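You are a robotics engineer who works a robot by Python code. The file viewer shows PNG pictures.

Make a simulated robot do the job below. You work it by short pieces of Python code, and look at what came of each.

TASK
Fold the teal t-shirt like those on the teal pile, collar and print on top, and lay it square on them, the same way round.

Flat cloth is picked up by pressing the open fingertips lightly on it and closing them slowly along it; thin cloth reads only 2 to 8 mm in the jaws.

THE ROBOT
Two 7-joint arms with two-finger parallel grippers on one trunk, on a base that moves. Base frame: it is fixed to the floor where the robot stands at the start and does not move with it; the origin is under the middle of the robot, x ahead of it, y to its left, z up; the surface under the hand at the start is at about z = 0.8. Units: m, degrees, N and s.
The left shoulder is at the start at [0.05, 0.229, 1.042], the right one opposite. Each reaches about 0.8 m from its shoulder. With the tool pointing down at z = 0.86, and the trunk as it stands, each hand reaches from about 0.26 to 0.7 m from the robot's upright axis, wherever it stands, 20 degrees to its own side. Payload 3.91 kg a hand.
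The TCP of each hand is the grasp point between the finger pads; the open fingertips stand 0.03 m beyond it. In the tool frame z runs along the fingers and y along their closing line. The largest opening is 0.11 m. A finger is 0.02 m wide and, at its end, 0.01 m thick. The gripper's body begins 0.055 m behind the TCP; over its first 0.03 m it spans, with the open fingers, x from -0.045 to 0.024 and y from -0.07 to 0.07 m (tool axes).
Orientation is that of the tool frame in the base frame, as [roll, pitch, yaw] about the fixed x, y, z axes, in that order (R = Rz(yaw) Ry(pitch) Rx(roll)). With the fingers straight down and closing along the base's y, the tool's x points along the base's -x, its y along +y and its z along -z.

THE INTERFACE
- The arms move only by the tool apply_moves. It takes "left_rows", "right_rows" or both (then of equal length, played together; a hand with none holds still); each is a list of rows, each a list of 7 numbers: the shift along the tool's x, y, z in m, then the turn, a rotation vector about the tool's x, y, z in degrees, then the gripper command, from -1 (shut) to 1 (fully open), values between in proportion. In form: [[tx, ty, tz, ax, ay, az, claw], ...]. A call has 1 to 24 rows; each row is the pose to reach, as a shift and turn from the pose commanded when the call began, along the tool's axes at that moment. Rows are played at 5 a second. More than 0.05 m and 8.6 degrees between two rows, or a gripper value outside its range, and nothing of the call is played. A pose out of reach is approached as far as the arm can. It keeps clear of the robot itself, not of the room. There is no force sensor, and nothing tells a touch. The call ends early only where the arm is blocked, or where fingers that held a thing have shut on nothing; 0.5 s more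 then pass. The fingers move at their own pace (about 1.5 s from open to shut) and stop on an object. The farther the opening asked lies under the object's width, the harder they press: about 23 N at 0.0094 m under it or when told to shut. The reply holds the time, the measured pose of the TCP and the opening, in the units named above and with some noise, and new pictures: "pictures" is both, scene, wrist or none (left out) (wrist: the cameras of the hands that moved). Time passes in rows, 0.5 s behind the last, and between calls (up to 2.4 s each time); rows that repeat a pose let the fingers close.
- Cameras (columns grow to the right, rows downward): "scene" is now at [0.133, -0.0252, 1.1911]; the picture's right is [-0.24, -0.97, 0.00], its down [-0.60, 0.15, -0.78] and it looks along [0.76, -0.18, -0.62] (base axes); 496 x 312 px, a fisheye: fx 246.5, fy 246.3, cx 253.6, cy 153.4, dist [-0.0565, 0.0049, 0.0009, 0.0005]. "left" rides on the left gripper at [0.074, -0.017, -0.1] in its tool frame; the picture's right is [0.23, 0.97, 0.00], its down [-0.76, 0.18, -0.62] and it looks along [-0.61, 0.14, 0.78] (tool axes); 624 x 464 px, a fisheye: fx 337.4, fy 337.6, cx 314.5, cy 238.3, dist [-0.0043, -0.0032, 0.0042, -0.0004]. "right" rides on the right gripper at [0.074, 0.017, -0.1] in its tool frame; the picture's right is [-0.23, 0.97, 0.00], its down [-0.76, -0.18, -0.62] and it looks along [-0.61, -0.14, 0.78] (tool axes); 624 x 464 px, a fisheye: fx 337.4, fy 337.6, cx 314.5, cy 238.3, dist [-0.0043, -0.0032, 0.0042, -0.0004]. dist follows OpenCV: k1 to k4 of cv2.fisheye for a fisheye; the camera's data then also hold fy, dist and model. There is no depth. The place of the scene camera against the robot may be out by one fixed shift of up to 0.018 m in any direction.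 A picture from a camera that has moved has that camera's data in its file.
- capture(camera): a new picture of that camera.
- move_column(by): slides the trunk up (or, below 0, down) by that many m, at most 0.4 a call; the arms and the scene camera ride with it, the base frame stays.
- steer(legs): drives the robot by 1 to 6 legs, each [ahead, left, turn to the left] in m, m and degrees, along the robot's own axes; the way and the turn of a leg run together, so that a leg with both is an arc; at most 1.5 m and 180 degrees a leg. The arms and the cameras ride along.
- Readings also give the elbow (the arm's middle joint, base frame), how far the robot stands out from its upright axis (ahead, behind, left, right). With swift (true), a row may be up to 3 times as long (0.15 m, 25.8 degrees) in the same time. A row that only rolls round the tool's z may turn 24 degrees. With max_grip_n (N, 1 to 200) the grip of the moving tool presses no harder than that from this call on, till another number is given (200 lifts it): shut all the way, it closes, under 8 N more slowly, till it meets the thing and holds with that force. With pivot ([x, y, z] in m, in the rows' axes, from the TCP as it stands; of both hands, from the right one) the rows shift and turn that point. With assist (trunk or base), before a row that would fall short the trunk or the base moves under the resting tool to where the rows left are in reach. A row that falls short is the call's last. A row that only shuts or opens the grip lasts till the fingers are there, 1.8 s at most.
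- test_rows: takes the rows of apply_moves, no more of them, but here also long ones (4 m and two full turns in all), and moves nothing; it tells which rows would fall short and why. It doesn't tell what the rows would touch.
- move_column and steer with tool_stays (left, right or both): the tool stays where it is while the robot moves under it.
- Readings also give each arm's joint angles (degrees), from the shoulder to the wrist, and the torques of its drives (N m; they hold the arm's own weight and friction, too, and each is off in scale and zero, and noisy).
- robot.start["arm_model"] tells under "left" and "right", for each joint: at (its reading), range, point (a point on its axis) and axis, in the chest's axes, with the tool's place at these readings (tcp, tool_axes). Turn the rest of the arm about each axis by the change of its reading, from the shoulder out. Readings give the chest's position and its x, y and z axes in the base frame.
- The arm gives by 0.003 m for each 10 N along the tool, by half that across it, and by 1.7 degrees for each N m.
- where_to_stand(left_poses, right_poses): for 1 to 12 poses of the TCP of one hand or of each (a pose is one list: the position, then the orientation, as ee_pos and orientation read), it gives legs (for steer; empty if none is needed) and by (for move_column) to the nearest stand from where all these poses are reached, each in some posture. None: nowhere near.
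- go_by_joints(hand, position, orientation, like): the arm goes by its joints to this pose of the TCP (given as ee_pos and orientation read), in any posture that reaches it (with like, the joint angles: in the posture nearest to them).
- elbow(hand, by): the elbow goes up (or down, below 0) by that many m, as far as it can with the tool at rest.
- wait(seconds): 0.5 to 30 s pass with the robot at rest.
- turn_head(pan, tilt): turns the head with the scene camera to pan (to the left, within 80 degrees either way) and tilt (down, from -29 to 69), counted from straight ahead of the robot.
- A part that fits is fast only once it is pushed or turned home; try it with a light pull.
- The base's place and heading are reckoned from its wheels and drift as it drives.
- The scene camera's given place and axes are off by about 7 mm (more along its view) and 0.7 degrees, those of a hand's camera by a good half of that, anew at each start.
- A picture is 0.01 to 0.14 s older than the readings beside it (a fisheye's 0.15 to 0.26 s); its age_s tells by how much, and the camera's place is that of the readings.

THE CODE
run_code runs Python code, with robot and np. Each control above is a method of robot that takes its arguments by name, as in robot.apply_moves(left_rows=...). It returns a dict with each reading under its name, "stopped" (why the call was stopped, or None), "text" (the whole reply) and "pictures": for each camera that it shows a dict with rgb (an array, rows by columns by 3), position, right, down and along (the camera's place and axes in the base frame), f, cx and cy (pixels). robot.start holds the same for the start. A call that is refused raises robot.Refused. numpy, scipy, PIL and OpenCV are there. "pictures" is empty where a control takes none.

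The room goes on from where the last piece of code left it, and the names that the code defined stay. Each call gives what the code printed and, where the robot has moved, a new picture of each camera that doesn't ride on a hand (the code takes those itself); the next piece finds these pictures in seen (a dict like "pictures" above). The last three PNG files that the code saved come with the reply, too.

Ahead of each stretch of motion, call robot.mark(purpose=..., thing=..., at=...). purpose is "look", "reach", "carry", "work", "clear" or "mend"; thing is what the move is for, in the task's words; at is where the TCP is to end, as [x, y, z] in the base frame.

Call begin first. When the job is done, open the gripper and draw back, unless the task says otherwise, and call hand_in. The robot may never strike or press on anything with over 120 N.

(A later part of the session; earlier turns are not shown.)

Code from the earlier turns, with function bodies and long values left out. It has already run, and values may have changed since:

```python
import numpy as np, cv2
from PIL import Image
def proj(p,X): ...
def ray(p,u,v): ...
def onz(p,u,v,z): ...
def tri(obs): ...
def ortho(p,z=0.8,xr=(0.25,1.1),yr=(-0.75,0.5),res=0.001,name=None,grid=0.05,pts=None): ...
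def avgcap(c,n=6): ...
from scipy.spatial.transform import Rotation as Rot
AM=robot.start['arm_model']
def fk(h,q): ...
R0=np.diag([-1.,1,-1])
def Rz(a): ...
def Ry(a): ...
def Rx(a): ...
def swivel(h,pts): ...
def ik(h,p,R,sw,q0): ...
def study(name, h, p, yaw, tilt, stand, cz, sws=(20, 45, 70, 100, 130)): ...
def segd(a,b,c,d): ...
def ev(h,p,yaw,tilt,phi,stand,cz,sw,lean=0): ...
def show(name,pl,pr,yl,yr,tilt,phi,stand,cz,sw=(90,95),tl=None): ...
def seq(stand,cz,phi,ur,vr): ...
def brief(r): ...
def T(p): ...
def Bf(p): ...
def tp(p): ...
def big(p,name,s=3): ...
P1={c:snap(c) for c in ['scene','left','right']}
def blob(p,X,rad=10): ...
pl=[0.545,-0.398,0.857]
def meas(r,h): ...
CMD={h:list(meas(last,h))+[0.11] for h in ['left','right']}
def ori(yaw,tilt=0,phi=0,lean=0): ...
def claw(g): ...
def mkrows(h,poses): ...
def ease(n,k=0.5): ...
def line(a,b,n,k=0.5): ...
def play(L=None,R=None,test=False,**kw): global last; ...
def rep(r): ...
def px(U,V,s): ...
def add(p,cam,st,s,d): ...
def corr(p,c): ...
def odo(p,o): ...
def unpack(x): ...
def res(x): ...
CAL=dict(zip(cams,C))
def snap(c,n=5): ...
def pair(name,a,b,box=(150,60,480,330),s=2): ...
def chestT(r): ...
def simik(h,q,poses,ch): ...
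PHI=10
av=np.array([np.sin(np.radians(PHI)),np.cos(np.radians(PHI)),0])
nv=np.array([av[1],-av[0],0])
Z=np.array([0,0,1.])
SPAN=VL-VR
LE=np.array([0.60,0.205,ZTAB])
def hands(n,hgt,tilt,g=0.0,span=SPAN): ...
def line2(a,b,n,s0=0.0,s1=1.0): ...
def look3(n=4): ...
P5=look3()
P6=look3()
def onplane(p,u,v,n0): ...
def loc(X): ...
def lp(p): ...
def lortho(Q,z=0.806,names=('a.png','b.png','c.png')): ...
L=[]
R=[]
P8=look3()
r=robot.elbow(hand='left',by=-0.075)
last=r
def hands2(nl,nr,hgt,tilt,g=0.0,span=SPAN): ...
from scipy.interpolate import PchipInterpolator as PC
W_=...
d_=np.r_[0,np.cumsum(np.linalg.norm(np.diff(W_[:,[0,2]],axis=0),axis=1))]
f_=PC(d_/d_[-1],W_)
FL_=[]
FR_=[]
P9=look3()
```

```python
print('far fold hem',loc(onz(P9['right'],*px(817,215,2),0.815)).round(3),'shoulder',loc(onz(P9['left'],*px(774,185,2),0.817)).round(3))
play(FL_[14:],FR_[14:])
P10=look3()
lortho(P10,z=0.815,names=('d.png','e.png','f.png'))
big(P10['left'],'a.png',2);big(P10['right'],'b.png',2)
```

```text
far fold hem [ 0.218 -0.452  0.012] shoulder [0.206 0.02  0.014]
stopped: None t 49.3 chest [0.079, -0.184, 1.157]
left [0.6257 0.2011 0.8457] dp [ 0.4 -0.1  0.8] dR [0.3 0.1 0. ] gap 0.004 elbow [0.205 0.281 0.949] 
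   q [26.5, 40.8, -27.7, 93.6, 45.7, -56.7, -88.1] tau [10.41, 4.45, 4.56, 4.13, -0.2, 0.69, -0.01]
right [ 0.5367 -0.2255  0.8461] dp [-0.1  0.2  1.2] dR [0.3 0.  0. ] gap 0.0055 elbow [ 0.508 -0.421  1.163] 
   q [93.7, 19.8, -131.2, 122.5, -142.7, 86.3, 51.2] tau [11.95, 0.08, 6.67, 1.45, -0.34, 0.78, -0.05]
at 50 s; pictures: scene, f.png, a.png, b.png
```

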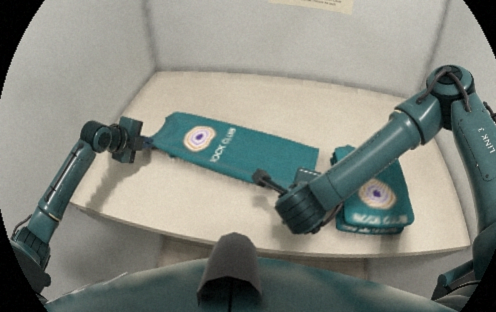

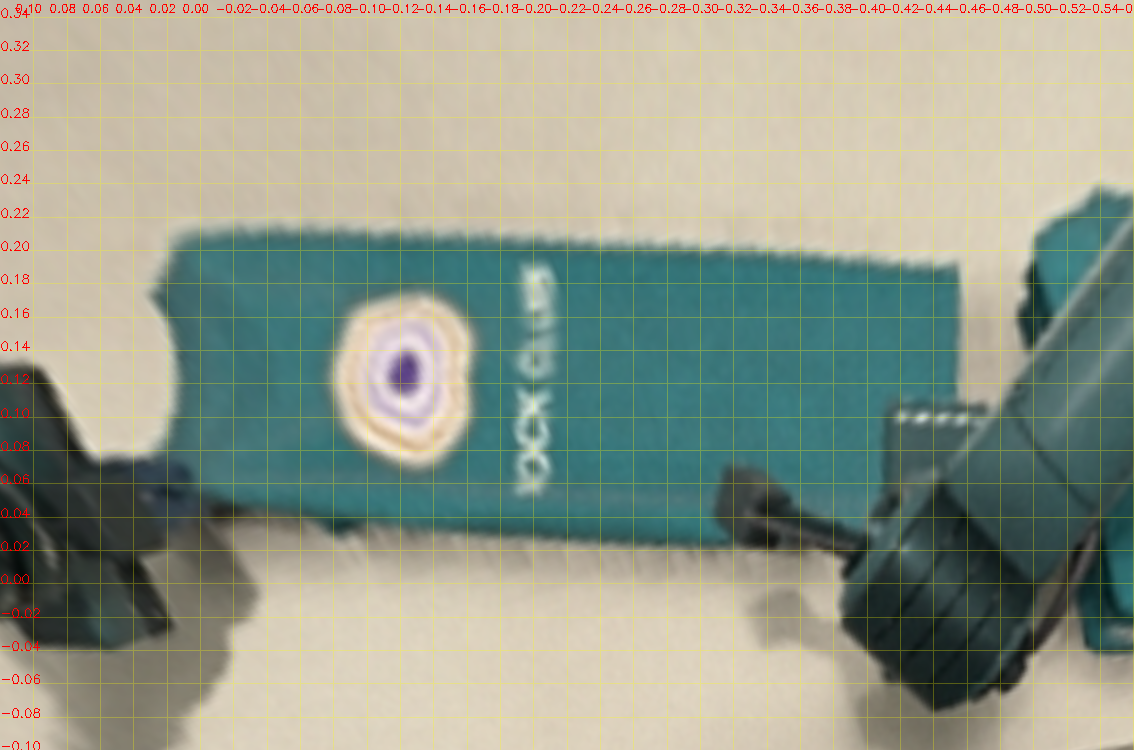

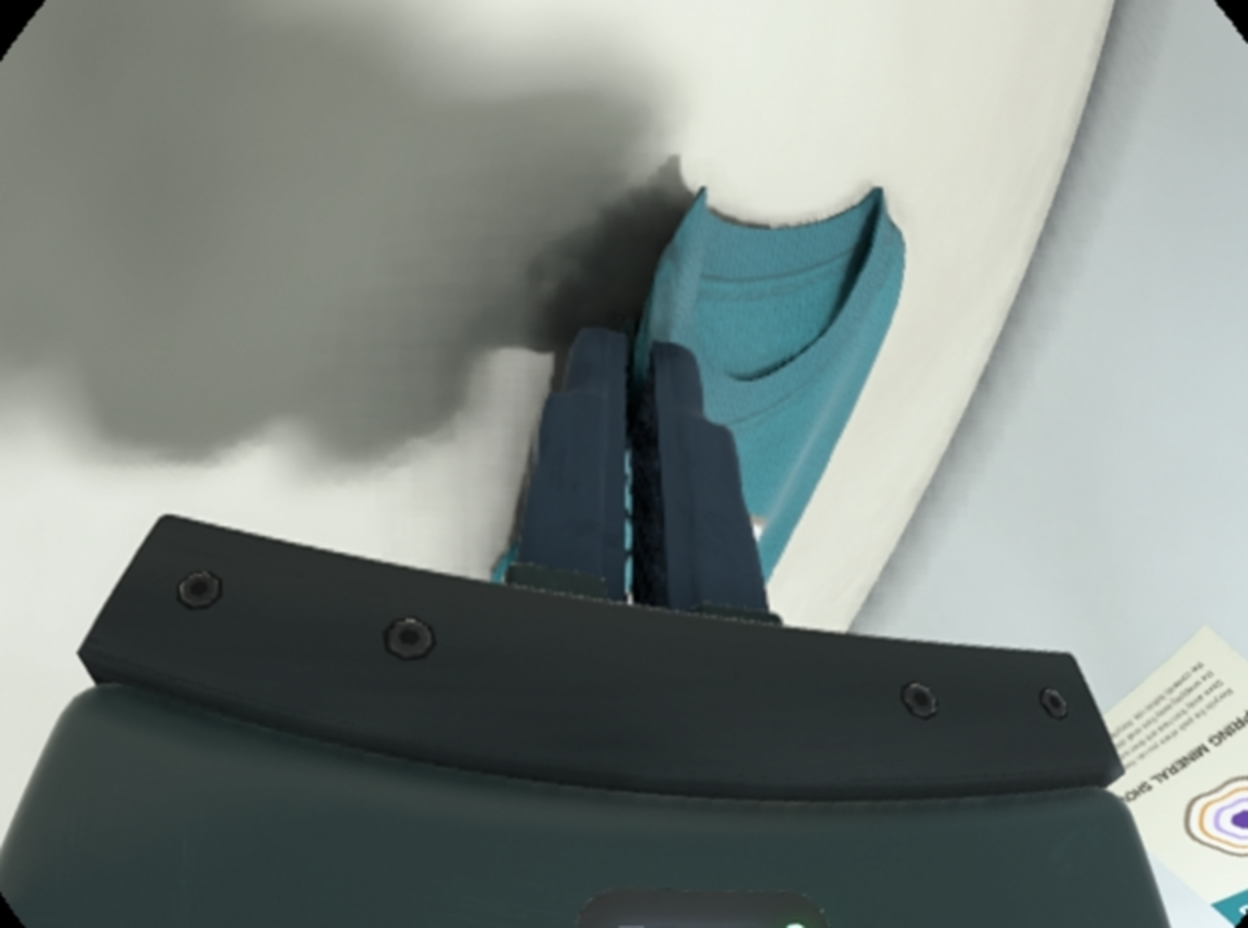

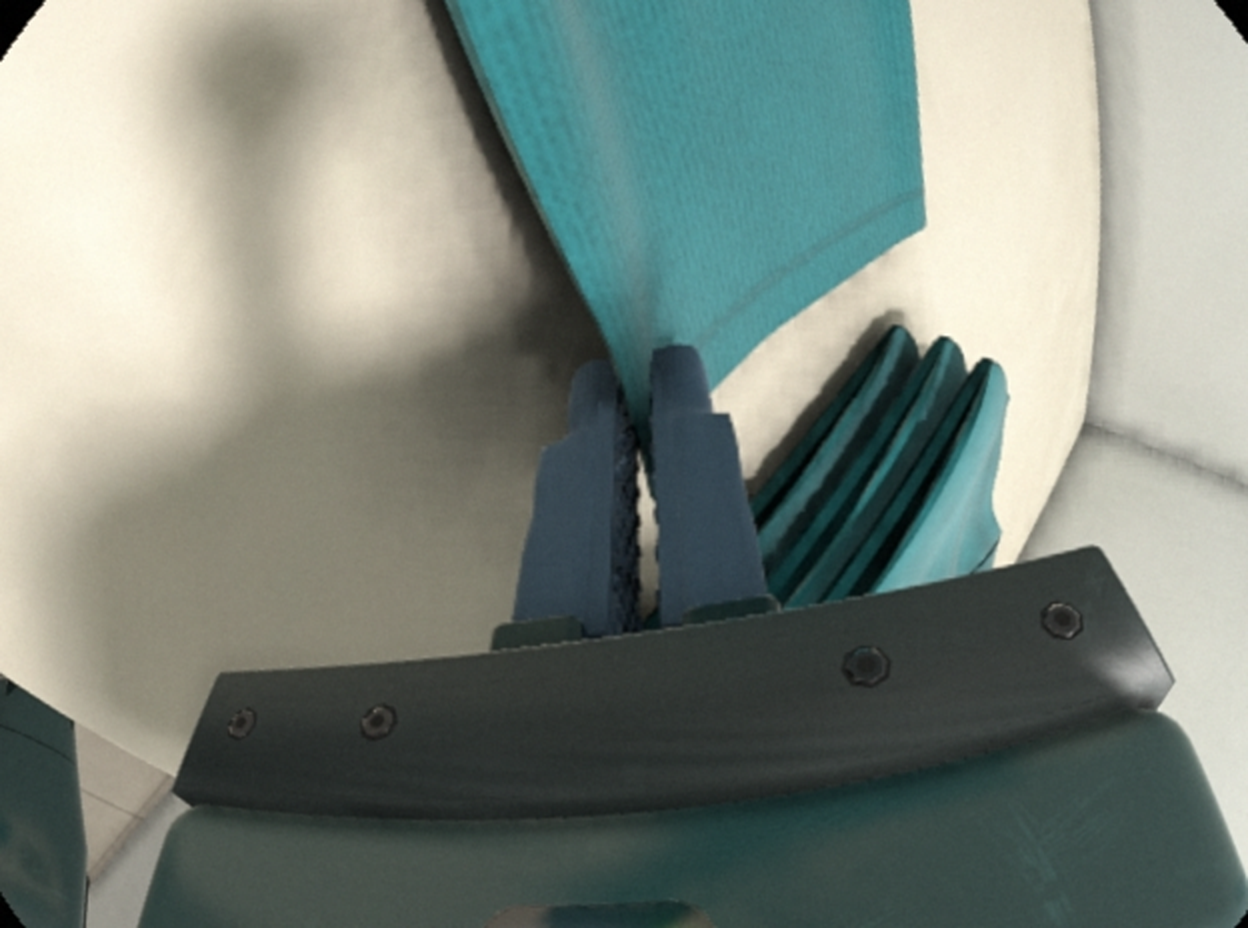

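```python
L=[];R=[]
for s in ease(4,0.7):
    a,b=hands2(0.046-0.016*s,0.033-0.017*s,0.020-0.003*s,43); L.append(a); R.append(b)
play(L,R)
Q=snap('scene'); ortho(lp(Q),z=0.815,xr=(-0.1,0.3),yr=(-0.56,0.12),res=0.0006,grid=0.02,name='a.png')
```

```text
stopped: None t 50.8 chest [0.0791, -0.1841, 1.157]
left [0.6102 0.2043 0.8433] dp [0.7 0.3 1.4] dR [-0.2  0.1 -0.3] gap 0.004 elbow [0.19  0.288 0.951] 
   q [23.5, 43.2, -26.6, 96.3, 47.2, -55.7, -88.0] tau [9.59, 5.63, 4.91, 4.27, -0.24, 0.62, 0.05]
right [ 0.5198 -0.222   0.8436] dp [-0.2  0.7  1.7] dR [0.3 0.  0.1] gap 0.0055 elbow [ 0.509 -0.414  1.156] 
   q [92.2, 18.4, -130.9, 124.2, -142.9, 89.1, 53.5] tau [12.24, 0.02, 6.28, 1.69, -0.33, 0.72, -0.02]
at 51 s; pictures: scene, a.png
```

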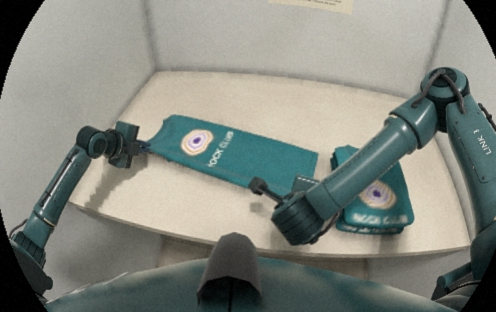

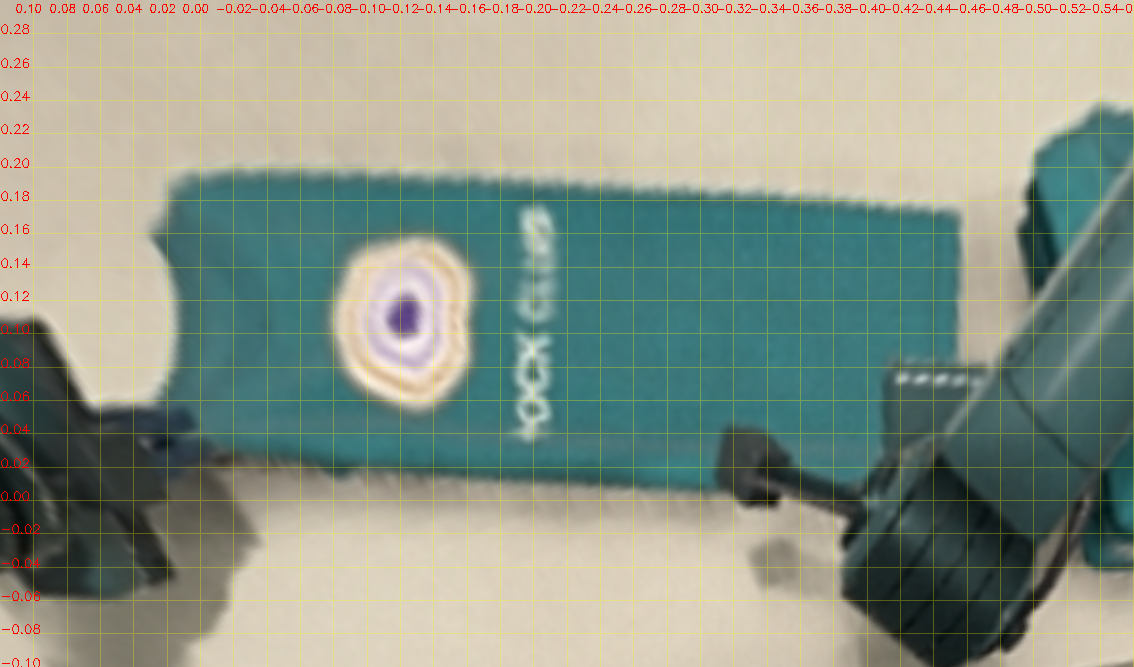

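```python
up=np.cos(np.radians(43))*nv+np.sin(np.radians(43))*Z
def rel(h):
    p,Rm,_=CMD[h]; out=[]
    for g,k in [(0.012,0.004),(0.020,0.008),(0.020,0.0085)]: out.append((p+k*up,Rm,g))
    p1=out[-1][0]
    for dn,dz in [(0.006,0.0),(0.018,0.001),(0.032,0.004),(0.042,0.015)]: out.append((p1-dn*nv+dz*Z,Rm,0.020))
    p2=out[-1][0]; R2=ori(-90,20,PHI+2)
    out+=line(out[-1],(p2+0.11*Z+0.01*nv,R2,0.05),6,0.5)
    return out
L=rel('left'); R=rel('right')
for h,ps in [('left',L),('right',R)]:
    for q,E,sw,e in simik(h,last[h+'_joint angles'],ps,chestT(last))[2::2]: print(h,q.round(0),E.round(3),round(sw),round(e,4))
play(L,R,test=True)
```

```text
left [ 25.  42. -27.  96.  47. -56. -88.] [0.196 0.286 0.951] 53 0.0
left [ 21.  45. -25. 100.  47. -56. -86.] [0.179 0.294 0.954] 55 0.0
left [ 18.  49. -23. 105.  49. -57. -84.] [0.158 0.307 0.964] 58 0.0
left [ 26.  49. -25. 105.  52. -70. -83.] [0.186 0.312 0.978] 56 0.0
left [ 39.  47. -28. 102.  56. -87. -82.] [0.23  0.31  0.999] 53 0.0
left [ 49.  44. -31.  98.  59. -98. -82.] [0.264 0.304 1.019] 51 0.0
right [  93.   19. -131.  124. -142.   88.   52.] [ 0.508 -0.417  1.161] 115 0.0
right [  92.   17. -130.  126. -142.   92.   55.] [ 0.509 -0.409  1.156] 114 0.0
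right [  92.   16. -128.  130. -140.   96.   57.] [ 0.51  -0.398  1.157] 111 0.0
right [  98.   21. -122.  132. -130.   91.   50.] [ 0.505 -0.429  1.187] 111 0.0
right [ 104.   29. -114.  133. -114.   85.   39.] [ 0.492 -0.467  1.219] 109 0.0
right [ 108.   33. -109.  130. -102.   83.   30.] [ 0.481 -0.489  1.235] 108 0.0
every row is in reach
at 51 s; pictures: scene
```

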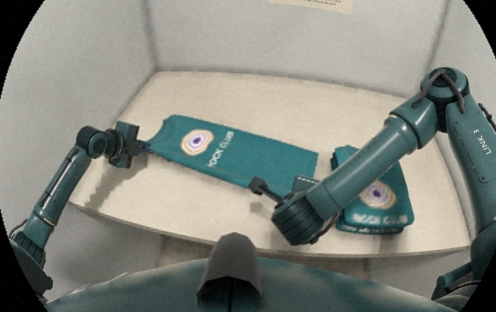

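```python
print('left wall foot',[onz(P6['left'],*px(*q,2),0.0).round(3) for q in [(5,70),(100,32),(200,2)]])
print('right wall foot',[onz(P6['right'],*px(*q,2),0.0).round(3) for q in [(175,538),(360,440),(560,367)]])
def rel(h,side):
    p,Rm,_=CMD[h]; out=[]
    for g,k in [(0.012,0.004),(0.020,0.008),(0.020,0.0085)]: out.append((p+k*up,Rm,g))
    p1=out[-1][0]
    for dn,dz in [(0.006,0.0),(0.017,0.001),(0.028,0.005),(0.036,0.016)]: out.append((p1-dn*nv+dz*Z,Rm,0.020))
    p2=out[-1][0]; R2=ori(-90,20,PHI+2)
    out+=line(out[-1],(p2+0.11*Z+0.005*nv+side*av,R2,0.05),6,0.5)
    return out
L=rel('left',-0.05); R=rel('right',0.0)
robot.mark(purpose='clear',thing='teal t-shirt, folded to a strip',at=list(Bf(L[-1][0])))
play(L,R)
P11=look3()
ortho(lp(P11['scene']),z=0.812,xr=(-0.1,0.3),yr=(-0.56,0.12),res=0.0006,grid=0.02,name='c.png')
```

```text
left wall foot [array([-0.872,  0.392,  0.   ]), array([-0.525,  0.396,  0.   ]), array([-0.241,  0.396, -0.   ])]
right wall foot [array([-1.291, -0.775,  0.   ]), array([-0.414, -0.736,  0.   ]), array([ 0.142, -0.757,  0.   ])]
stopped: None t 53.9 chest [0.079, -0.1839, 1.1566]
left [0.5765 0.1586 0.9748] dp [ 0.1 -0.4  1.1] dR [ 0.2 -0.2 -0.3] gap 0.0504 elbow [0.276 0.289 1.009] 
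   q [48.9, 40.3, -33.2, 103.9, 56.5, -101.1, -74.3] tau [11.08, 2.81, 4.73, 2.62, -0.18, 0.45, 0.01]
right [ 0.4953 -0.2183  0.9753] dp [-0.3  0.1  1.6] dR [ 0.2 -0.1 -0. ] gap 0.0499 elbow [ 0.481 -0.491  1.235] 
   q [108.2, 33.3, -108.7, 130.3, -101.9, 83.1, 29.5] tau [11.14, 0.78, 7.95, 0.05, -0.23, 0.08, -0.09]
at 54 s; pictures: scene, a.png, b.png, c.png
```

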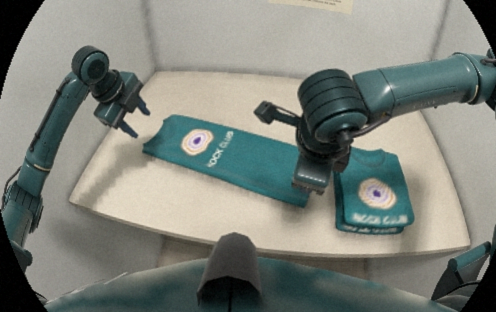

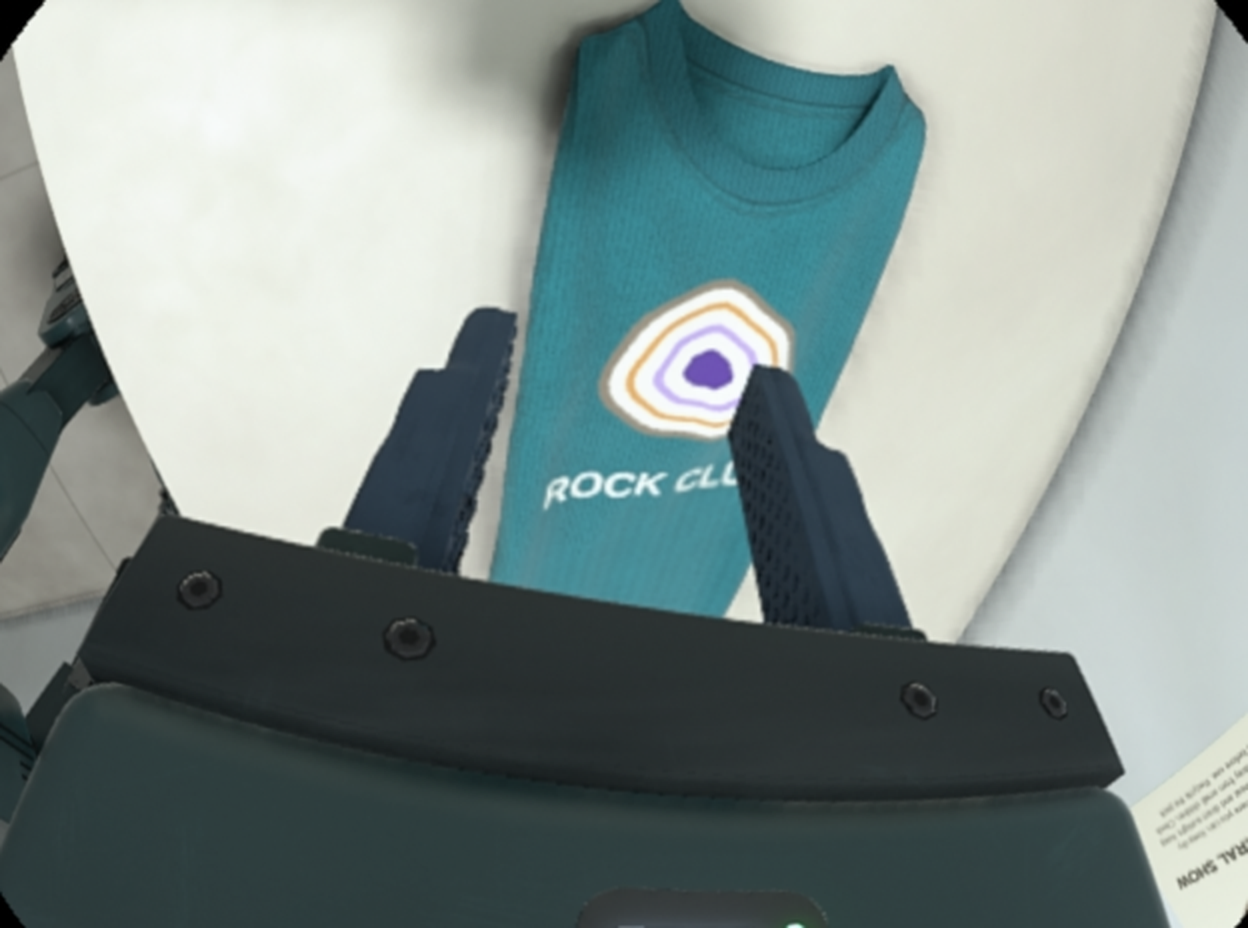

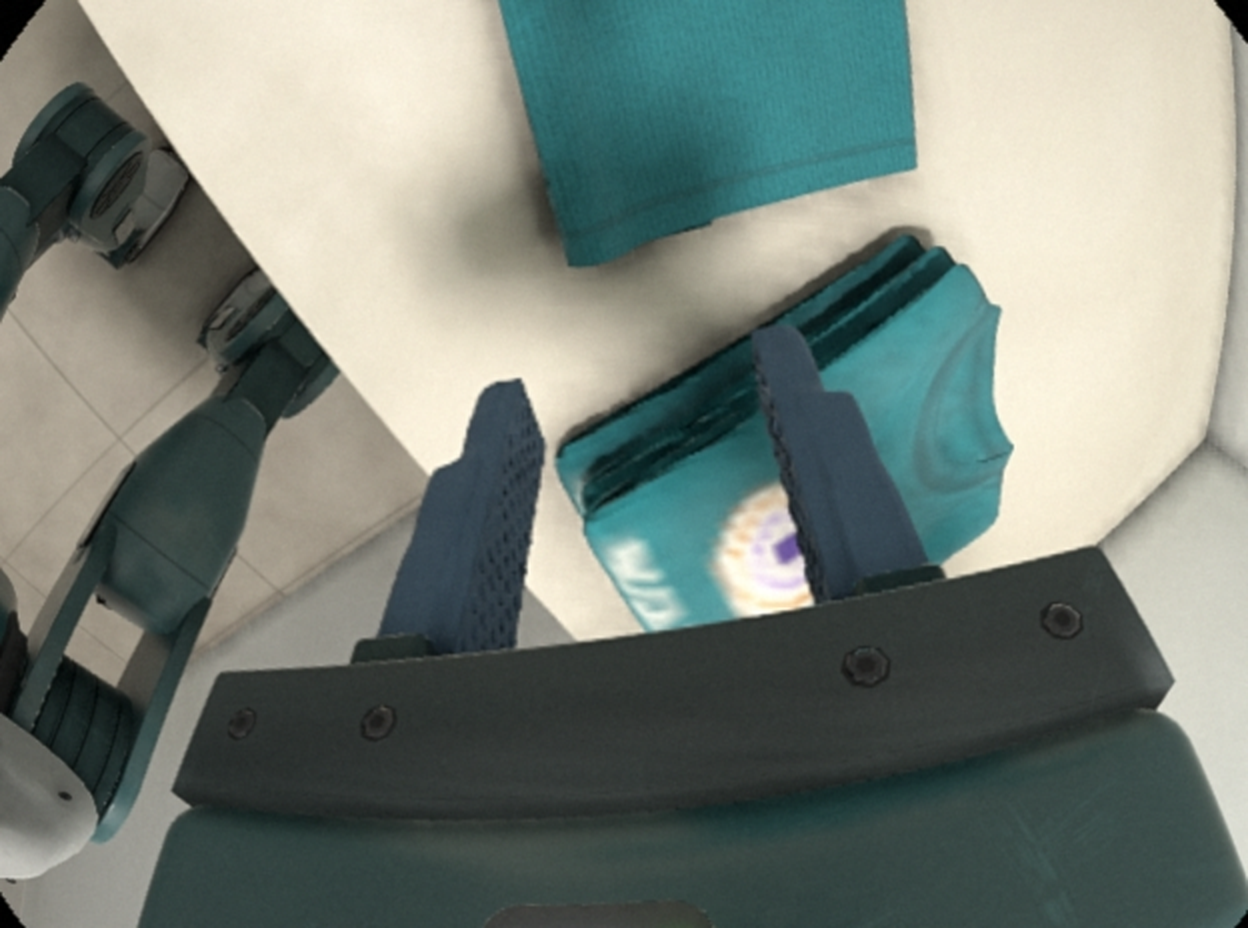

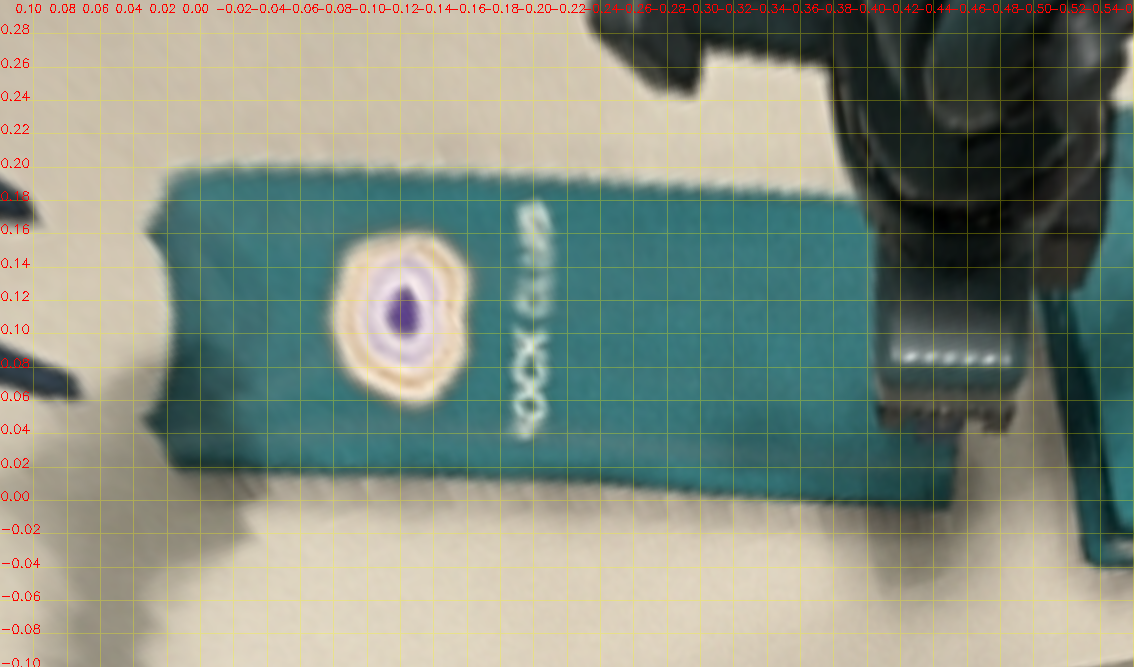

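```python
print('FR',onz(P6['scene'],*px(1408,738,3),0.803).round(3), 'BR',onz(P6['right'],*px(1221,450,2),0.803).round(3))
a=ortho(lp(P11['left']),z=0.812,xr=(-0.04,0.26),yr=(-0.28,0.08),res=0.0006,grid=0.02)
b=ortho(lp(P11['right']),z=0.810,xr=(-0.04,0.26),yr=(-0.52,-0.3),res=0.0006,grid=0.02)
Image.fromarray(np.hstack([a,b])).save('a.png')
r1=corr(P1['right'],CAL['right'])
print('print',tri([blob(r1,pl,16),blob(P6['right'],[0.545,-0.405,0.85],12)]))
print('collar L',tri([(P6['right'],*px(902,220,2)),(P11['right'],*px(1001,307,2)),(P5['right'],*px(921,385,2))]))
print('collar R',tri([(P6['right'],*px(931,342,2)),(P11['right'],*px(1014,447,2)),(P5['right'],*px(931,532,2))]))
ims=[ortho(p,z=0.85,xr=(0.42,0.74),yr=(-0.54,-0.26),res=0.0007,grid=0.02) for p in (r1,P6['right'],P6['scene'])]
Image.fromarray(np.hstack(ims)).save('b.png')
```

```text
FR [ 0.414 -0.771  0.803] BR [ 1.108 -0.759  0.803]
print (array([ 0.54263046, -0.40281145,  0.8573084 ]), [np.float64(0.002544401160715144), np.float64(0.002544308458908453)])
collar L (array([ 0.69711746, -0.34376151,  0.85558385]), [np.float64(0.0019734211317709127), np.float64(0.0012149826036152442), np.float64(0.0021314688313339696)])
collar R (array([ 0.70131172, -0.45027333,  0.85246365]), [np.float64(0.000693145313961611), np.float64(0.0005791245390110927), np.float64(0.0005663091327789367)])
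at 54 s; pictures: a.png, b.png
```

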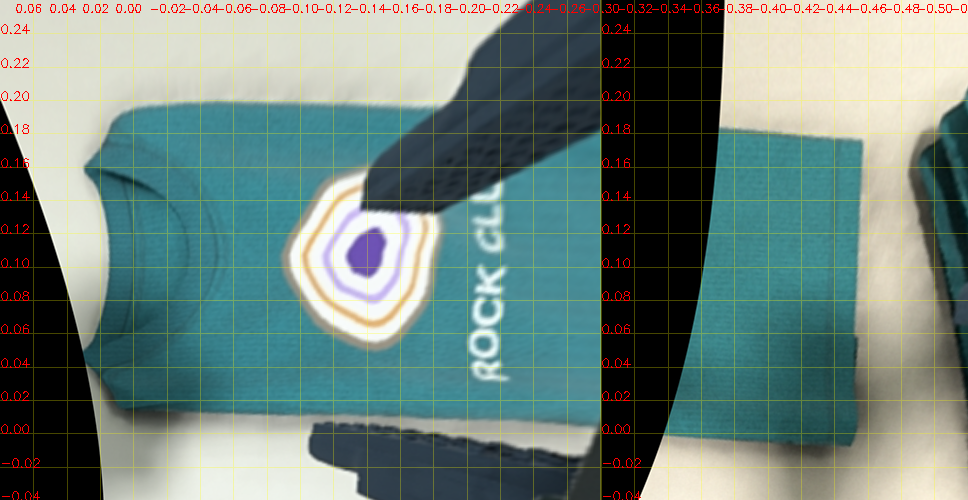

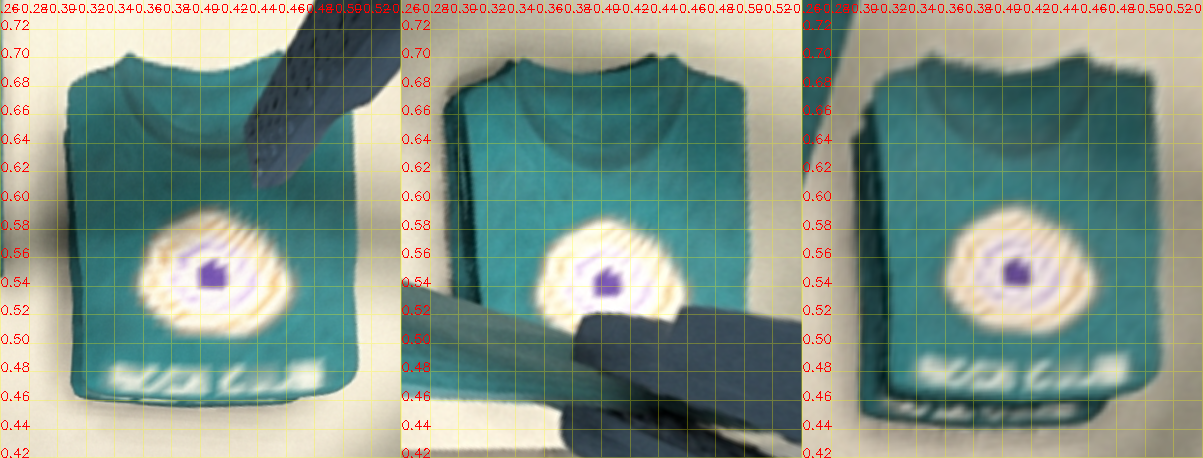

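```python
PS=12.3; a2=np.array([np.sin(np.radians(PS)),np.cos(np.radians(PS)),0]); n2=np.array([a2[1],-a2[0],0])
MID=LE+0.1015*nv-0.219*av; MID[2]=0; HS=0.076
print('mid',MID)
def two(c,z,phi,tilt=0,g=0.0,hs=None):
    # c: middle between the fingertips; phi: clockwise turn of the shirt (90: collar away from the robot); tilt: fingers toward the collar
    hs=HS if hs is None else hs
    a=np.array([np.sin(np.radians(phi)),np.cos(np.radians(phi)),0]); n=np.array([a[1],-a[0],0]); out=[]
    for sg,yaw in ((-1,0),(1,-180)):
        Rm=Rz(-phi)@Rx(tilt)@Rz(yaw)@R0; tip=np.array([c[0],c[1],z])+sg*hs*n
        out.append((tip-0.03*Rm[:,2],Rm,g))
    return out
def CH(st,cz): return np.array([st[0],st[1],cz]),Rz(st[2])
def remap(pose,c1,c2):
    # pose that rides along from chest c1 to chest c2
    M=c2[1]@c1[1].T; return (M@(np.array(pose[0])-c1[0])+c2[0],M@pose[1],pose[2])
def run_plan(A,B,cz=1.157,tilt_end=38,verbose=True):
    c0=chestT(last); cA=CH(A,cz); cB=CH(B,cz); res_=[]
    for i,h in enumerate(['left','right']):
        q=last[h+'_joint angles']; rg=np.array(AM[h]['range']); log=[]
        hov=two(MID,0.90,PS)[i]; g=two(MID,0.805,PS)[i]; up_=two(MID,1.13,PS+15)[i]
        o=simik(h,q,line(remap(CMD[h],c0,cA),hov,8),cA); log.append(('hov',o[-1]))
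        o=simik(h,o[-1][0],line(hov,g,2),cA); log.append(('grasp',o[-1]))
        o=simik(h,o[-1][0],line(g,up_,6),cA); log.append(('up',o[-1]))
        p0=two((0.70,-0.404),1.10,88.5,10)[i]; p1=two((0.59,-0.406),0.98,88.5,28)[i]; p2=two((0.48,-0.408),0.875,88.5,tilt_end)[i]; p3=two((0.44,-0.408),0.885,88.5,tilt_end)[i]
        o=simik(h,o[-1][0],line(remap(up_,cA,cB),p0,8),cB); log.append(('p0',o[-1]))
        for nm,a,b in [('p1',p0,p1),('p2',p1,p2),('p3',p2,p3)]:
            o=simik(h,o[-1][0],line(a,b,4),cB); log.append((nm,o[-1]))
        for nm,(q,E,sw,e) in log: print(' ',h,'%-5s'%nm,q.round(0),E.round(2),round(sw),'err %.3f'%e)
    print('  ride',[remap(two(MID,1.13,PS+15)[i],cA,cB)[0].round(2) for i in (0,1)])
c0=chestT(last); print(c0[0],np.degrees(np.arctan2(c0[1][1,0],c0[1][0,0])))
for A,B in [((0.16,-0.15,22),(0.04,-0.20,-12)),((0.16,-0.15,22),(0.05,-0.14,-24))]:
    print(A,B); run_plan(A,B)
```

```text
mid [ 0.66192904 -0.02829819  0.        ]
[ 0.10973371 -0.16738794  1.1566    ] 10.12605051156755
(0.16, -0.15, 22) (0.04, -0.2, -12)
  left hov   [  58.   -0.  -56.   85.   51. -115.   31.] [0.38 0.17 1.  ] 45 err 0.002
  left grasp [  51.    2.  -61.   80.   45. -104.   28.] [0.35 0.17 0.97] 46 err 0.000
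  left up    [ 100.    4.  -66.   72.   92. -115.   22.] [0.4  0.2  1.22] 75 err 0.003
  left p0    [ -66.  147.   45.    2.  126. -115. -172.] [0.41 0.12 1.25] -58 err 0.547
  left p1    [ -66.  -23. -147.    2. -164. -115.  172.] [-0.15 -0.06  1.06] 157 err 0.948
  left p2    [ -66.  -23. -147.    2. -164. -115.  172.] [-0.15 -0.06  1.06] 157 err 0.853
  left p3    [ -66.  -23. -147.    2. -164. -115.  172.] [-0.15 -0.06  1.06] 157 err 0.813
  right hov   [  93.   19. -103.   65.  -83.   81.   79.] [ 0.6  -0.31  1.17] 101 err 0.000
  right grasp [  83.   16. -106.   59.  -86.   72.   77.] [ 0.6  -0.29  1.12] 102 err 0.000
  right up    [113.  18. -96.  58. -72. 103.  90.] [ 0.58 -0.31  1.27] 99 err 0.000
  right p0    [ -66.  -23. -147.    2. -164. -115.  172.] [-0.19 -0.25  1.06] 157 err 1.118
  right p1    [ -66.  -23. -147.    2. -164. -115.  172.] [-0.19 -0.25  1.06] 157 err 1.015
  right p2    [ -66.  -23. -147.    2. -164. -115.  172.] [-0.19 -0.25  1.06] 157 err 0.932
  right p3    [ -66.  -23. -147.    2. -164. -115.  172.] [-0.19 -0.25  1.06] 157 err 0.897
  ride [array([ 0.49, -0.31,  1.16]), array([ 0.56, -0.45,  1.16])]
(0.16, -0.15, 22) (0.05, -0.14, -24)
  left hov   [  58.   -0.  -56.   85.   51. -115.   31.] [0.38 0.17 1.  ] 45 err 0.002
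  left grasp [  51.    2.  -61.   80.   45. -104.   28.] [0.35 0.17 0.97] 46 err 0.000
  left up    [ 100.    4.  -66.   72.   92. -115.   22.] [0.4  0.2  1.22] 75 err 0.003
  left p0    [106. -19. -90.   2.  86. -97. -56.] [ 0.39 -0.17  1.23] -85 err 0.061
  left p1    [ -66.  -23. -147.    2. -164. -115.  172.] [-0.11  0.04  1.06] 157 err 0.961
  left p2    [ -66.  -23. -147.    2. -164. -115.  172.] [-0.11  0.04  1.06] 157 err 0.870
  left p3    [ -66.  -23. -147.    2. -164. -115.  172.] [-0.11  0.04  1.06] 157 err 0.831
  right hov   [  93.   19. -103.   65.  -83.   81.   79.] [ 0.6  -0.31  1.17] 101 err 0.000
  right grasp [  83.   16. -106.   59.  -86.   72.   77.] [ 0.6  -0.29  1.12] 102 err 0.000
  right up    [113.  18. -96.  58. -72. 103.  90.] [ 0.58 -0.31  1.27] 99 err 0.000
  right p0    [  13.  145.   91.    2.  164. -115.  148.] [-0.12 -0.49  1.41] 156 err 0.998
  right p1    [ -66.  -23. -147.    2. -164. -115.  172.] [-0.18 -0.14  1.06] 157 err 1.036
  right p2    [ -66.  -23. -147.    2. -164. -115.  172.] [-0.18 -0.14  1.06] 157 err 0.962
  right p3    [ -66.  -23. -147.    2. -164. -115.  172.] [-0.18 -0.14  1.06] 157 err 0.930
  ride [array([ 0.46, -0.34,  1.16]), array([ 0.51, -0.49,  1.16])]
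at 54 s; pictures: none, as the robot has not moved
```

```python
def simik(h,q,poses,ch):
    c,Bm=ch; q=np.array(q,float); out=[]; rg=np.array(AM[h]['range'])
    for p,Rt,g in poses:
        pc=Bm.T@(np.array(p)-c); Rc=Bm.T@Rt
        for it in range(14):
            t,Rr,pts=fk(h,q); e=np.r_[pc-t,0.3*Rot.from_matrix(Rc@Rr.T).as_rotvec()]
            if np.linalg.norm(e)<2e-4: break
            J=np.zeros((6,7))
            for i in range(7):
                dq=q.copy(); dq[i]+=0.01; t2,R2,_=fk(h,dq)
                J[:,i]=np.r_[t2-t,0.3*Rot.from_matrix(R2@Rr.T).as_rotvec()]/np.radians(0.01)
            for k in range(3):
                d=np.degrees(J.T@np.linalg.solve(J@J.T+1e-4*np.eye(6),e))
                blk=((q<=rg[:,0]+3)&(d<0))|((q>=rg[:,1]-3)&(d>0))
                if not blk.any(): break
                J[:,blk]=0
            d*=min(1,8/max(np.abs(d).max(),1e-9))
            q=np.clip(q+d,rg[:,0]+3,rg[:,1]-3)
        t,Rr,pts=fk(h,q)
        out.append((q.copy(),Bm@pts[3]+c,swivel(h,pts),np.linalg.norm(np.r_[pc-t,0.3*Rot.from_matrix(Rc@Rr.T).as_rotvec()])))
    return out
def run_plan(A,B,cz=1.157,tilt_end=38):
    c0=chestT(last); cA=CH(A,cz); cB=CH(B,cz)
    for i,h in enumerate(['left','right']):
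        q=last[h+'_joint angles']; log=[]
        hov=two(MID,0.90,PS)[i]; g=two(MID,0.805,PS)[i]; up_=two(MID-[0.02,0,0],1.13,PS+25,10)[i]
        o=simik(h,q,line(remap(CMD[h],c0,cA),hov,8),cA); log.append(('hov',o[-1]))
        o=simik(h,o[-1][0],line(hov,g,2),cA); log.append(('grasp',o[-1]))
        o=simik(h,o[-1][0],line(g,up_,6),cA); log.append(('up',o[-1]))
        p0=two((0.71,-0.404),1.10,88.5,30)[i]; p1=two((0.59,-0.406),0.98,88.5,34)[i]; p2=two((0.48,-0.408),0.875,88.5,tilt_end)[i]; p3=two((0.44,-0.408),0.885,88.5,tilt_end)[i]
        o=simik(h,o[-1][0],line(remap(up_,cA,cB),p0,8),cB); log.append(('p0',o[-1]))
        for nm,a,b in [('p1',p0,p1),('p2',p1,p2),('p3',p2,p3)]:
            o=simik(h,o[-1][0],line(a,b,4),cB); log.append((nm,o[-1]))
        for nm,(q,E,sw,e) in log: print(' ',h,'%-5s'%nm,q.round(0),E.round(2),round(sw),'err %.3f'%e)
        print('  ride',remap(up_,cA,cB)[0].round(2))
for A,B in [((0.16,-0.15,22),(0.05,-0.22,-12)),((0.16,-0.15,22),(0.06,-0.17,-22))]:
    print(A,B); run_plan(A,B)
```

```text
(0.16, -0.15, 22) (0.05, -0.22, -12)
  left hov   [  62.    2.  -60.   85.   56. -112.   34.] [0.38 0.18 1.02] 51 err 0.000
  left grasp [  54.    3.  -66.   80.   50. -101.   30.] [0.36 0.18 0.98] 52 err 0.000
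  left up    [ 105.    8.  -75.   82.   93. -112.   16.] [0.39 0.21 1.24] 87 err 0.000
  left p0    [103.   1. -86.  49.  71. -87. -29.] [ 0.44 -0.08  1.23] 91 err 0.000
  left p1    [ 94.  11. -94.  91.  60. -90.   5.] [ 0.46 -0.03  1.18] 95 err 0.000
  left p2    [  84.    5. -105.  106.   46.  -96.   29.] [ 0.45 -0.06  1.12] 95 err 0.000
  left p3    [  83.    2. -104.  111.   47. -101.   34.] [ 0.45 -0.08  1.12] 93 err 0.000
  ride [ 0.49 -0.32  1.16]
  right hov   [  93.   19. -103.   65.  -83.   81.   79.] [ 0.6  -0.31  1.17] 101 err 0.000
  right grasp [  83.   16. -106.   59.  -86.   72.   77.] [ 0.6  -0.29  1.12] 102 err 0.000
  right up    [115.  30. -94.  80. -73.  93. 110.] [ 0.58 -0.38  1.27] 97 err 0.000
  right p0    [107.  16. -97.  51. -88.  71. 113.] [ 0.32 -0.58  1.24] 99 err 0.000
  right p1    [ 103.   40. -106.  101. -109.   58.  145.] [ 0.25 -0.69  1.21] 103 err 0.000
  right p2    [  91.   53. -114.  125. -143.   57.  169.] [ 0.2  -0.73  1.15] 102 err 0.000
  right p3    [  88.   59. -111.  134. -146.   62.  169.] [ 0.17 -0.74  1.14] 99 err 0.000
  ride [ 0.54 -0.46  1.16]
(0.16, -0.15, 22) (0.06, -0.17, -22)
  left hov   [  62.    2.  -60.   85.   56. -112.   34.] [0.38 0.18 1.02] 51 err 0.000
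  left grasp [  54.    3.  -66.   80.   50. -101.   30.] [0.36 0.18 0.98] 52 err 0.000
  left up    [ 105.    8.  -75.   82.   93. -112.   16.] [0.39 0.21 1.24] 87 err 0.000
  left p0    [103.   9. -87.  57.  70. -91. -21.] [ 0.48 -0.06  1.23] 91 err 0.000
  left p1    [ 94.  15. -94.  93.  60. -94.  11.] [ 0.5  -0.03  1.18] 94 err 0.000
  left p2    [  83.    6. -104.  105.   48. -100.   35.] [ 0.48 -0.08  1.12] 94 err 0.000
  left p3    [  83.    3. -103.  109.   50. -105.   40.] [ 0.48 -0.1   1.11] 92 err 0.000
  ride [ 0.47 -0.34  1.16]
  right hov   [  93.   19. -103.   65.  -83.   81.   79.] [ 0.6  -0.31  1.17] 101 err 0.000
  right grasp [  83.   16. -106.   59.  -86.   72.   77.] [ 0.6  -0.29  1.12] 102 err 0.000
  right up    [115.  30. -94.  80. -73.  93. 110.] [ 0.58 -0.38  1.27] 97 err 0.000
  right p0    [104.  -0. -93.  28. -83.  71.  95.] [ 0.31 -0.5   1.23] 97 err 0.000
  right p1    [ 101.   32. -104.   91. -103.   54.  132.] [ 0.21 -0.64  1.2 ] 103 err 0.000
  right p2    [  91.   48. -112.  117. -137.   49.  157.] [ 0.15 -0.69  1.15] 103 err 0.000
  right p3    [  92.   54. -113.  126. -139.   52.  158.] [ 0.11 -0.7   1.16] 102 err 0.000
  ride [ 0.5  -0.49  1.16]
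at 54 s; pictures: none, as the robot has not moved
```

```python
def run_plan2(A,B,czA,czB,t0=35,t1=35):
    c0=chestT(last); cA=CH(A,czA); cA2=CH(A,czB); cB=CH(B,czB)
    for i,h in enumerate(['left','right']):
        q=last[h+'_joint angles']; log=[]
        hov=two(MID,0.90,PS)[i]; g=two(MID,0.805,PS)[i]; up_=two(MID-[0.01,0,0],1.12-(czB-czA),PS+10,0)[i]
        o=simik(h,q,line(remap(CMD[h],c0,cA),hov,8),cA)
        o=simik(h,o[-1][0],line(hov,g,2),cA)
        o=simik(h,o[-1][0],line(g,up_,6),cA); log.append(('up',o[-1]))
        p0=two((0.71,-0.404),1.10,88.5,t0)[i]; p1=two((0.59,-0.406),0.98,88.5,(t0+t1)/2)[i]; p2=two((0.48,-0.408),0.875,88.5,t1)[i]; p3=two((0.44,-0.408),0.89,88.5,t1)[i]
        o=simik(h,o[-1][0],line(remap(up_,cA,cB),p0,8),cB); log.append(('p0',o[-1]))
        for nm,a,b in [('p1',p0,p1),('p2',p1,p2),('p3',p2,p3)]:
            o=simik(h,o[-1][0],line(a,b,4),cB); log.append((nm,o[-1]))
        for nm,(q,E,sw,e) in log: print(' ',h,'%-5s'%nm,q.round(0),E.round(2),round(sw),'err %.3f'%e)
        print('  ride',remap(up_,cA,cB)[0].round(2))
for B in [(0.07,-0.11,-22),(0.05,-0.12,-16),(0.09,-0.08,-28)]:
    print(B); run_plan2((0.16,-0.15,22),B,1.157,1.27)
```

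```text
(0.07, -0.11, -22)
  left up    [  81.    7.  -66.   86.   79. -112.   31.] [0.4  0.21 1.12] 67 err 0.000
  left p0    [ 88.   1. -85.  54.  52. -85. -13.] [ 0.48 -0.05  1.26] 85 err 0.000
  left p1    [ 76.   3. -93.  77.  43. -90.  11.] [ 0.48 -0.04  1.2 ] 84 err 0.000
  left p2    [  64.   -4. -102.   80.   34.  -92.   26.] [ 0.44 -0.06  1.13] 80 err 0.000
  left p3    [  64.   -6. -102.   85.   34.  -98.   30.] [ 0.43 -0.07  1.13] 78 err 0.000
  ride [ 0.48 -0.29  1.15]
  right up    [103.  23. -99.  70. -77.  90.  91.] [ 0.6  -0.33  1.22] 100 err 0.000
  right p0    [ 94.  16. -96.  48. -90.  54. 101.] [ 0.29 -0.52  1.29] 96 err 0.000
  right p1    [  88.   38. -107.   87. -113.   42.  129.] [ 0.2  -0.6   1.26] 103 err 0.000
  right p2    [  75.   50. -111.  102. -142.   36.  148.] [ 0.14 -0.63  1.21] 104 err 0.000
  right p3    [  75.   57. -111.  111. -146.   39.  150.] [ 0.1  -0.64  1.21] 104 err 0.000
  ride [ 0.54 -0.43  1.15]
(0.05, -0.12, -16)
  left up    [  81.    7.  -66.   86.   79. -112.   31.] [0.4  0.21 1.12] 67 err 0.000
  left p0    [ 89. -11. -84.  36.  53. -78. -23.] [ 0.43 -0.07  1.27] 84 err 0.000
  left p1    [ 77.  -4. -93.  68.  44. -85.   4.] [ 0.44 -0.04  1.2 ] 85 err 0.000
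  left p2    [  65.   -8. -103.   74.   34.  -87.   21.] [ 0.41 -0.05  1.14] 81 err 0.000
  left p3    [  65.  -10. -103.   81.   34.  -94.   25.] [ 0.4  -0.06  1.14] 79 err 0.000
  ride [ 0.47 -0.26  1.15]
  right up    [103.  23. -99.  70. -77.  90.  91.] [ 0.6  -0.33  1.22] 100 err 0.000
  right p0    [ 94.  23. -97.  52. -91.  54. 104.] [ 0.29 -0.53  1.29] 97 err 0.000
  right p1    [  88.   43. -108.   89. -115.   42.  132.] [ 0.21 -0.61  1.26] 103 err 0.000
  right p2    [  74.   55. -111.  104. -145.   37.  153.] [ 0.15 -0.64  1.21] 105 err 0.000
  right p3    [  74.   62. -111.  113. -149.   40.  155.] [ 0.11 -0.65  1.22] 105 err 0.000
  ride [ 0.55 -0.39  1.15]
(0.09, -0.08, -28)
  left up    [  81.    7.  -66.   86.   79. -112.   31.] [0.4  0.21 1.12] 67 err 0.000
  left p0    [ 88.   6. -85.  60.  51. -89.  -7.] [ 0.52 -0.04  1.26] 85 err 0.000
  left p1    [ 76.   5. -92.  79.  43. -94.  15.] [ 0.51 -0.04  1.19] 84 err 0.000
  left p2    [  64.   -4. -101.   79.   35.  -95.   30.] [ 0.46 -0.07  1.13] 79 err 0.000
  left p3    [  63.   -7. -101.   83.   35. -100.   34.] [ 0.46 -0.08  1.13] 77 err 0.000
  ride [ 0.48 -0.31  1.15]
  right up    [103.  23. -99.  70. -77.  90.  91.] [ 0.6  -0.33  1.22] 100 err 0.000
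  right p0    [ 92.   9. -94.  40. -86.  54.  92.] [ 0.29 -0.48  1.28] 94 err 0.000
  right p1    [  87.   33. -106.   82. -107.   40.  119.] [ 0.19 -0.57  1.25] 102 err 0.000
  right p2    [  75.   47. -110.   97. -135.   33.  138.] [ 0.12 -0.6   1.2 ] 104 err 0.000
  right p3    [  75.   54. -110.  107. -139.   35.  140.] [ 0.08 -0.61  1.21] 104 err 0.000
  ride [ 0.52 -0.45  1.15]
at 54 s; pictures: none, as the robot has not moved
```

```python
A=(0.16,-0.15,22); c0=chestT(last); cA=CH(A,c0[0][2])
hov=two(MID,0.915,PS,0,0.05)
tgt=[remap(hov[i],cA,c0) for i in (0,1)]
def conv(h,t,n=16):
    f=line2(CMD[h],t,1); out=[]
    for s in ease(n,0.7):
        p=f(s)[0]; Rm=f(min(1,s*1.12))[1]; out.append((p,Rm,0.05))
    return out
L=conv('left',tgt[0]); R=conv('right',tgt[1])
print(tgt[0][0],tgt[1][0])
r=play(L,R,test=True)
for h,ps in [('left',L),('right',R)]:
    for q,E,sw,e in simik(h,last[h+'_joint angles'],ps,c0)[3::4]: print(h,q.round(0),E.round(3),round(sw),round(e,4))
```

```text
[ 0.55663354 -0.12046487  0.94500324] [ 0.69530444 -0.18271028  0.9450118 ]
every row is in reach
left [  50.   32.  -37.  105.   51. -109.  -52.] [0.306 0.256 0.996] 47 0.0
left [  60.   23.  -52.  101.   55. -112.  -10.] [0.354 0.217 1.02 ] 54 0.0
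left [  65.   11.  -61.   91.   61. -112.   26.] [0.39  0.157 1.035] 56 0.0001
left [  65.    3.  -62.   85.   61. -111.   36.] [0.4   0.116 1.035] 55 0.0001
right [ 105.   32. -108.  119.  -98.   84.   41.] [ 0.486 -0.482  1.224] 106 0.0
right [ 101.   29. -106.  100.  -91.   83.   60.] [ 0.495 -0.465  1.205] 104 0.0
right [  96.   24. -103.   78.  -84.   82.   79.] [ 0.504 -0.44   1.185] 102 0.0
right [  94.   19. -102.   65.  -82.   82.   79.] [ 0.508 -0.415  1.175] 101 0.0001
at 54 s; pictures: scene
```

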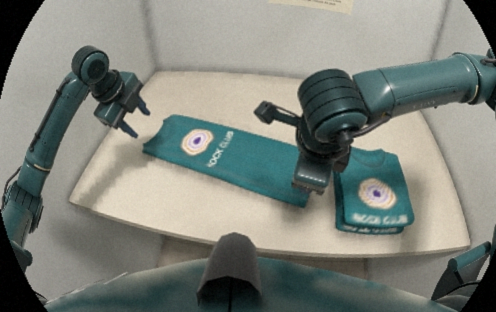

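```python
robot.mark(purpose='reach',thing='teal t-shirt, middle of the strip at both edges',at=list(Bf(two(MID,0.805,PS)[0][0])))
r=play(L,R)
def ride(fn,**kw):
    global last
    c1=chestT(last); r=fn(**kw); last=r; c2=chestT(r)
    for h in CMD: CMD[h]=list(remap(CMD[h],c1,c2))
    rep(r); print('stand',c2[0].round(3),np.degrees(np.arctan2(c2[1][1,0],c2[1][0,0])).round(1)); return r
if r['stopped'] is None:
    ride(robot.steer,legs=[[0.053,0.005,12]])
    P12=look3()
    ims=[ortho(lp(P12[c]),z=0.815,xr=(-0.06,0.26),yr=(-0.48,0.06),res=0.0007,grid=0.02) for c in ('left','right')]
    Image.fromarray(np.vstack(ims)).save('d.png'); big(P12['scene'],'c.png'); big(P12['left'],'a.png',1)
```

```text
Traceback (most recent call last):
  File "code32", line 3, in <module>
    r=play(L,R)
  File "code9", line 23, in play
    r=robot.apply_moves(**a,**kw); last=r
Refused: row 6 steps farther than a row can; nothing moved
at 54 s; pictures: scene
```

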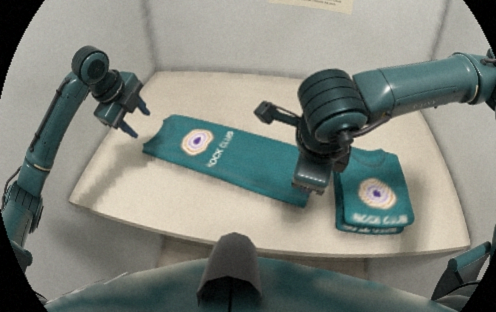

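```python
L=conv('left',tgt[0],21); R=conv('right',tgt[1],21)
r=play(L,R)
def ride(fn,**kw):
    global last
    c1=chestT(last); r=fn(**kw); last=r; c2=chestT(r)
    for h in CMD: CMD[h]=list(remap(CMD[h],c1,c2))
    rep(r); print('stand',c2[0].round(3),np.degrees(np.arctan2(c2[1][1,0],c2[1][0,0])).round(1)); return r
if r['stopped'] is None:
    ride(robot.steer,legs=[[0.053,0.005,12]])
    P12=look3()
    ims=[ortho(lp(P12[c]),z=0.815,xr=(-0.06,0.26),yr=(-0.48,0.06),res=0.0007,grid=0.02) for c in ('left','right')]
    Image.fromarray(np.vstack(ims)).save('d.png'); big(P12['scene'],'c.png'); pair('a.png',P12['left'],P12['right'],(0,0,624,464),1)
```

```text
stopped: None t 58.6 chest [0.0789, -0.1841, 1.1562]
left [ 0.5566 -0.1205  0.9451] dp [-0.1 -0.   0.1] dR [ 0.3 -0.  -0.2] gap 0.0504 elbow [0.413 0.137 1.082] 
   q [75.3, 6.8, -75.2, 84.9, 73.8, -101.5, 40.1] tau [13.93, -1.76, 4.97, 1.47, -0.05, 0.07, 0.05]
right [ 0.695  -0.1828  0.9468] dp [-0.3 -0.1  1.8] dR [ 0.2  0.  -0. ] gap 0.0499 elbow [ 0.508 -0.416  1.174] 
   q [94.2, 19.5, -101.8, 65.3, -81.8, 82.2, 79.1] tau [16.44, -0.18, 8.15, -0.32, -0.14, -0.14, -0.09]
stopped: None t 60.0 chest [0.1314, -0.1723, 1.1562]
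left [ 0.587  -0.011   0.9452] dp [-0.6 -0.2  0.3] dR [ 0.3  0.  -0.2] gap 0.0504 elbow [0.394 0.213 1.082] 
   q [75.2, 6.9, -75.2, 85.1, 73.8, -101.5, 40.1] tau [13.42, -1.24, 5.24, 1.85, -0.03, 0.0, 0.03]
right [ 0.7354 -0.0442  0.9466] dp [-0.5 -0.3  1.7] dR [ 0.1  0.1 -0. ] gap 0.0499 elbow [ 0.599 -0.311  1.174] 
   q [94.2, 19.6, -101.8, 65.3, -81.9, 82.1, 79.1] tau [17.09, 0.55, 8.34, -0.22, -0.08, -0.07, -0.07]
stand [ 0.159 -0.147  1.156] 21.7
at 60 s; pictures: scene, d.png, c.png, a.png
```

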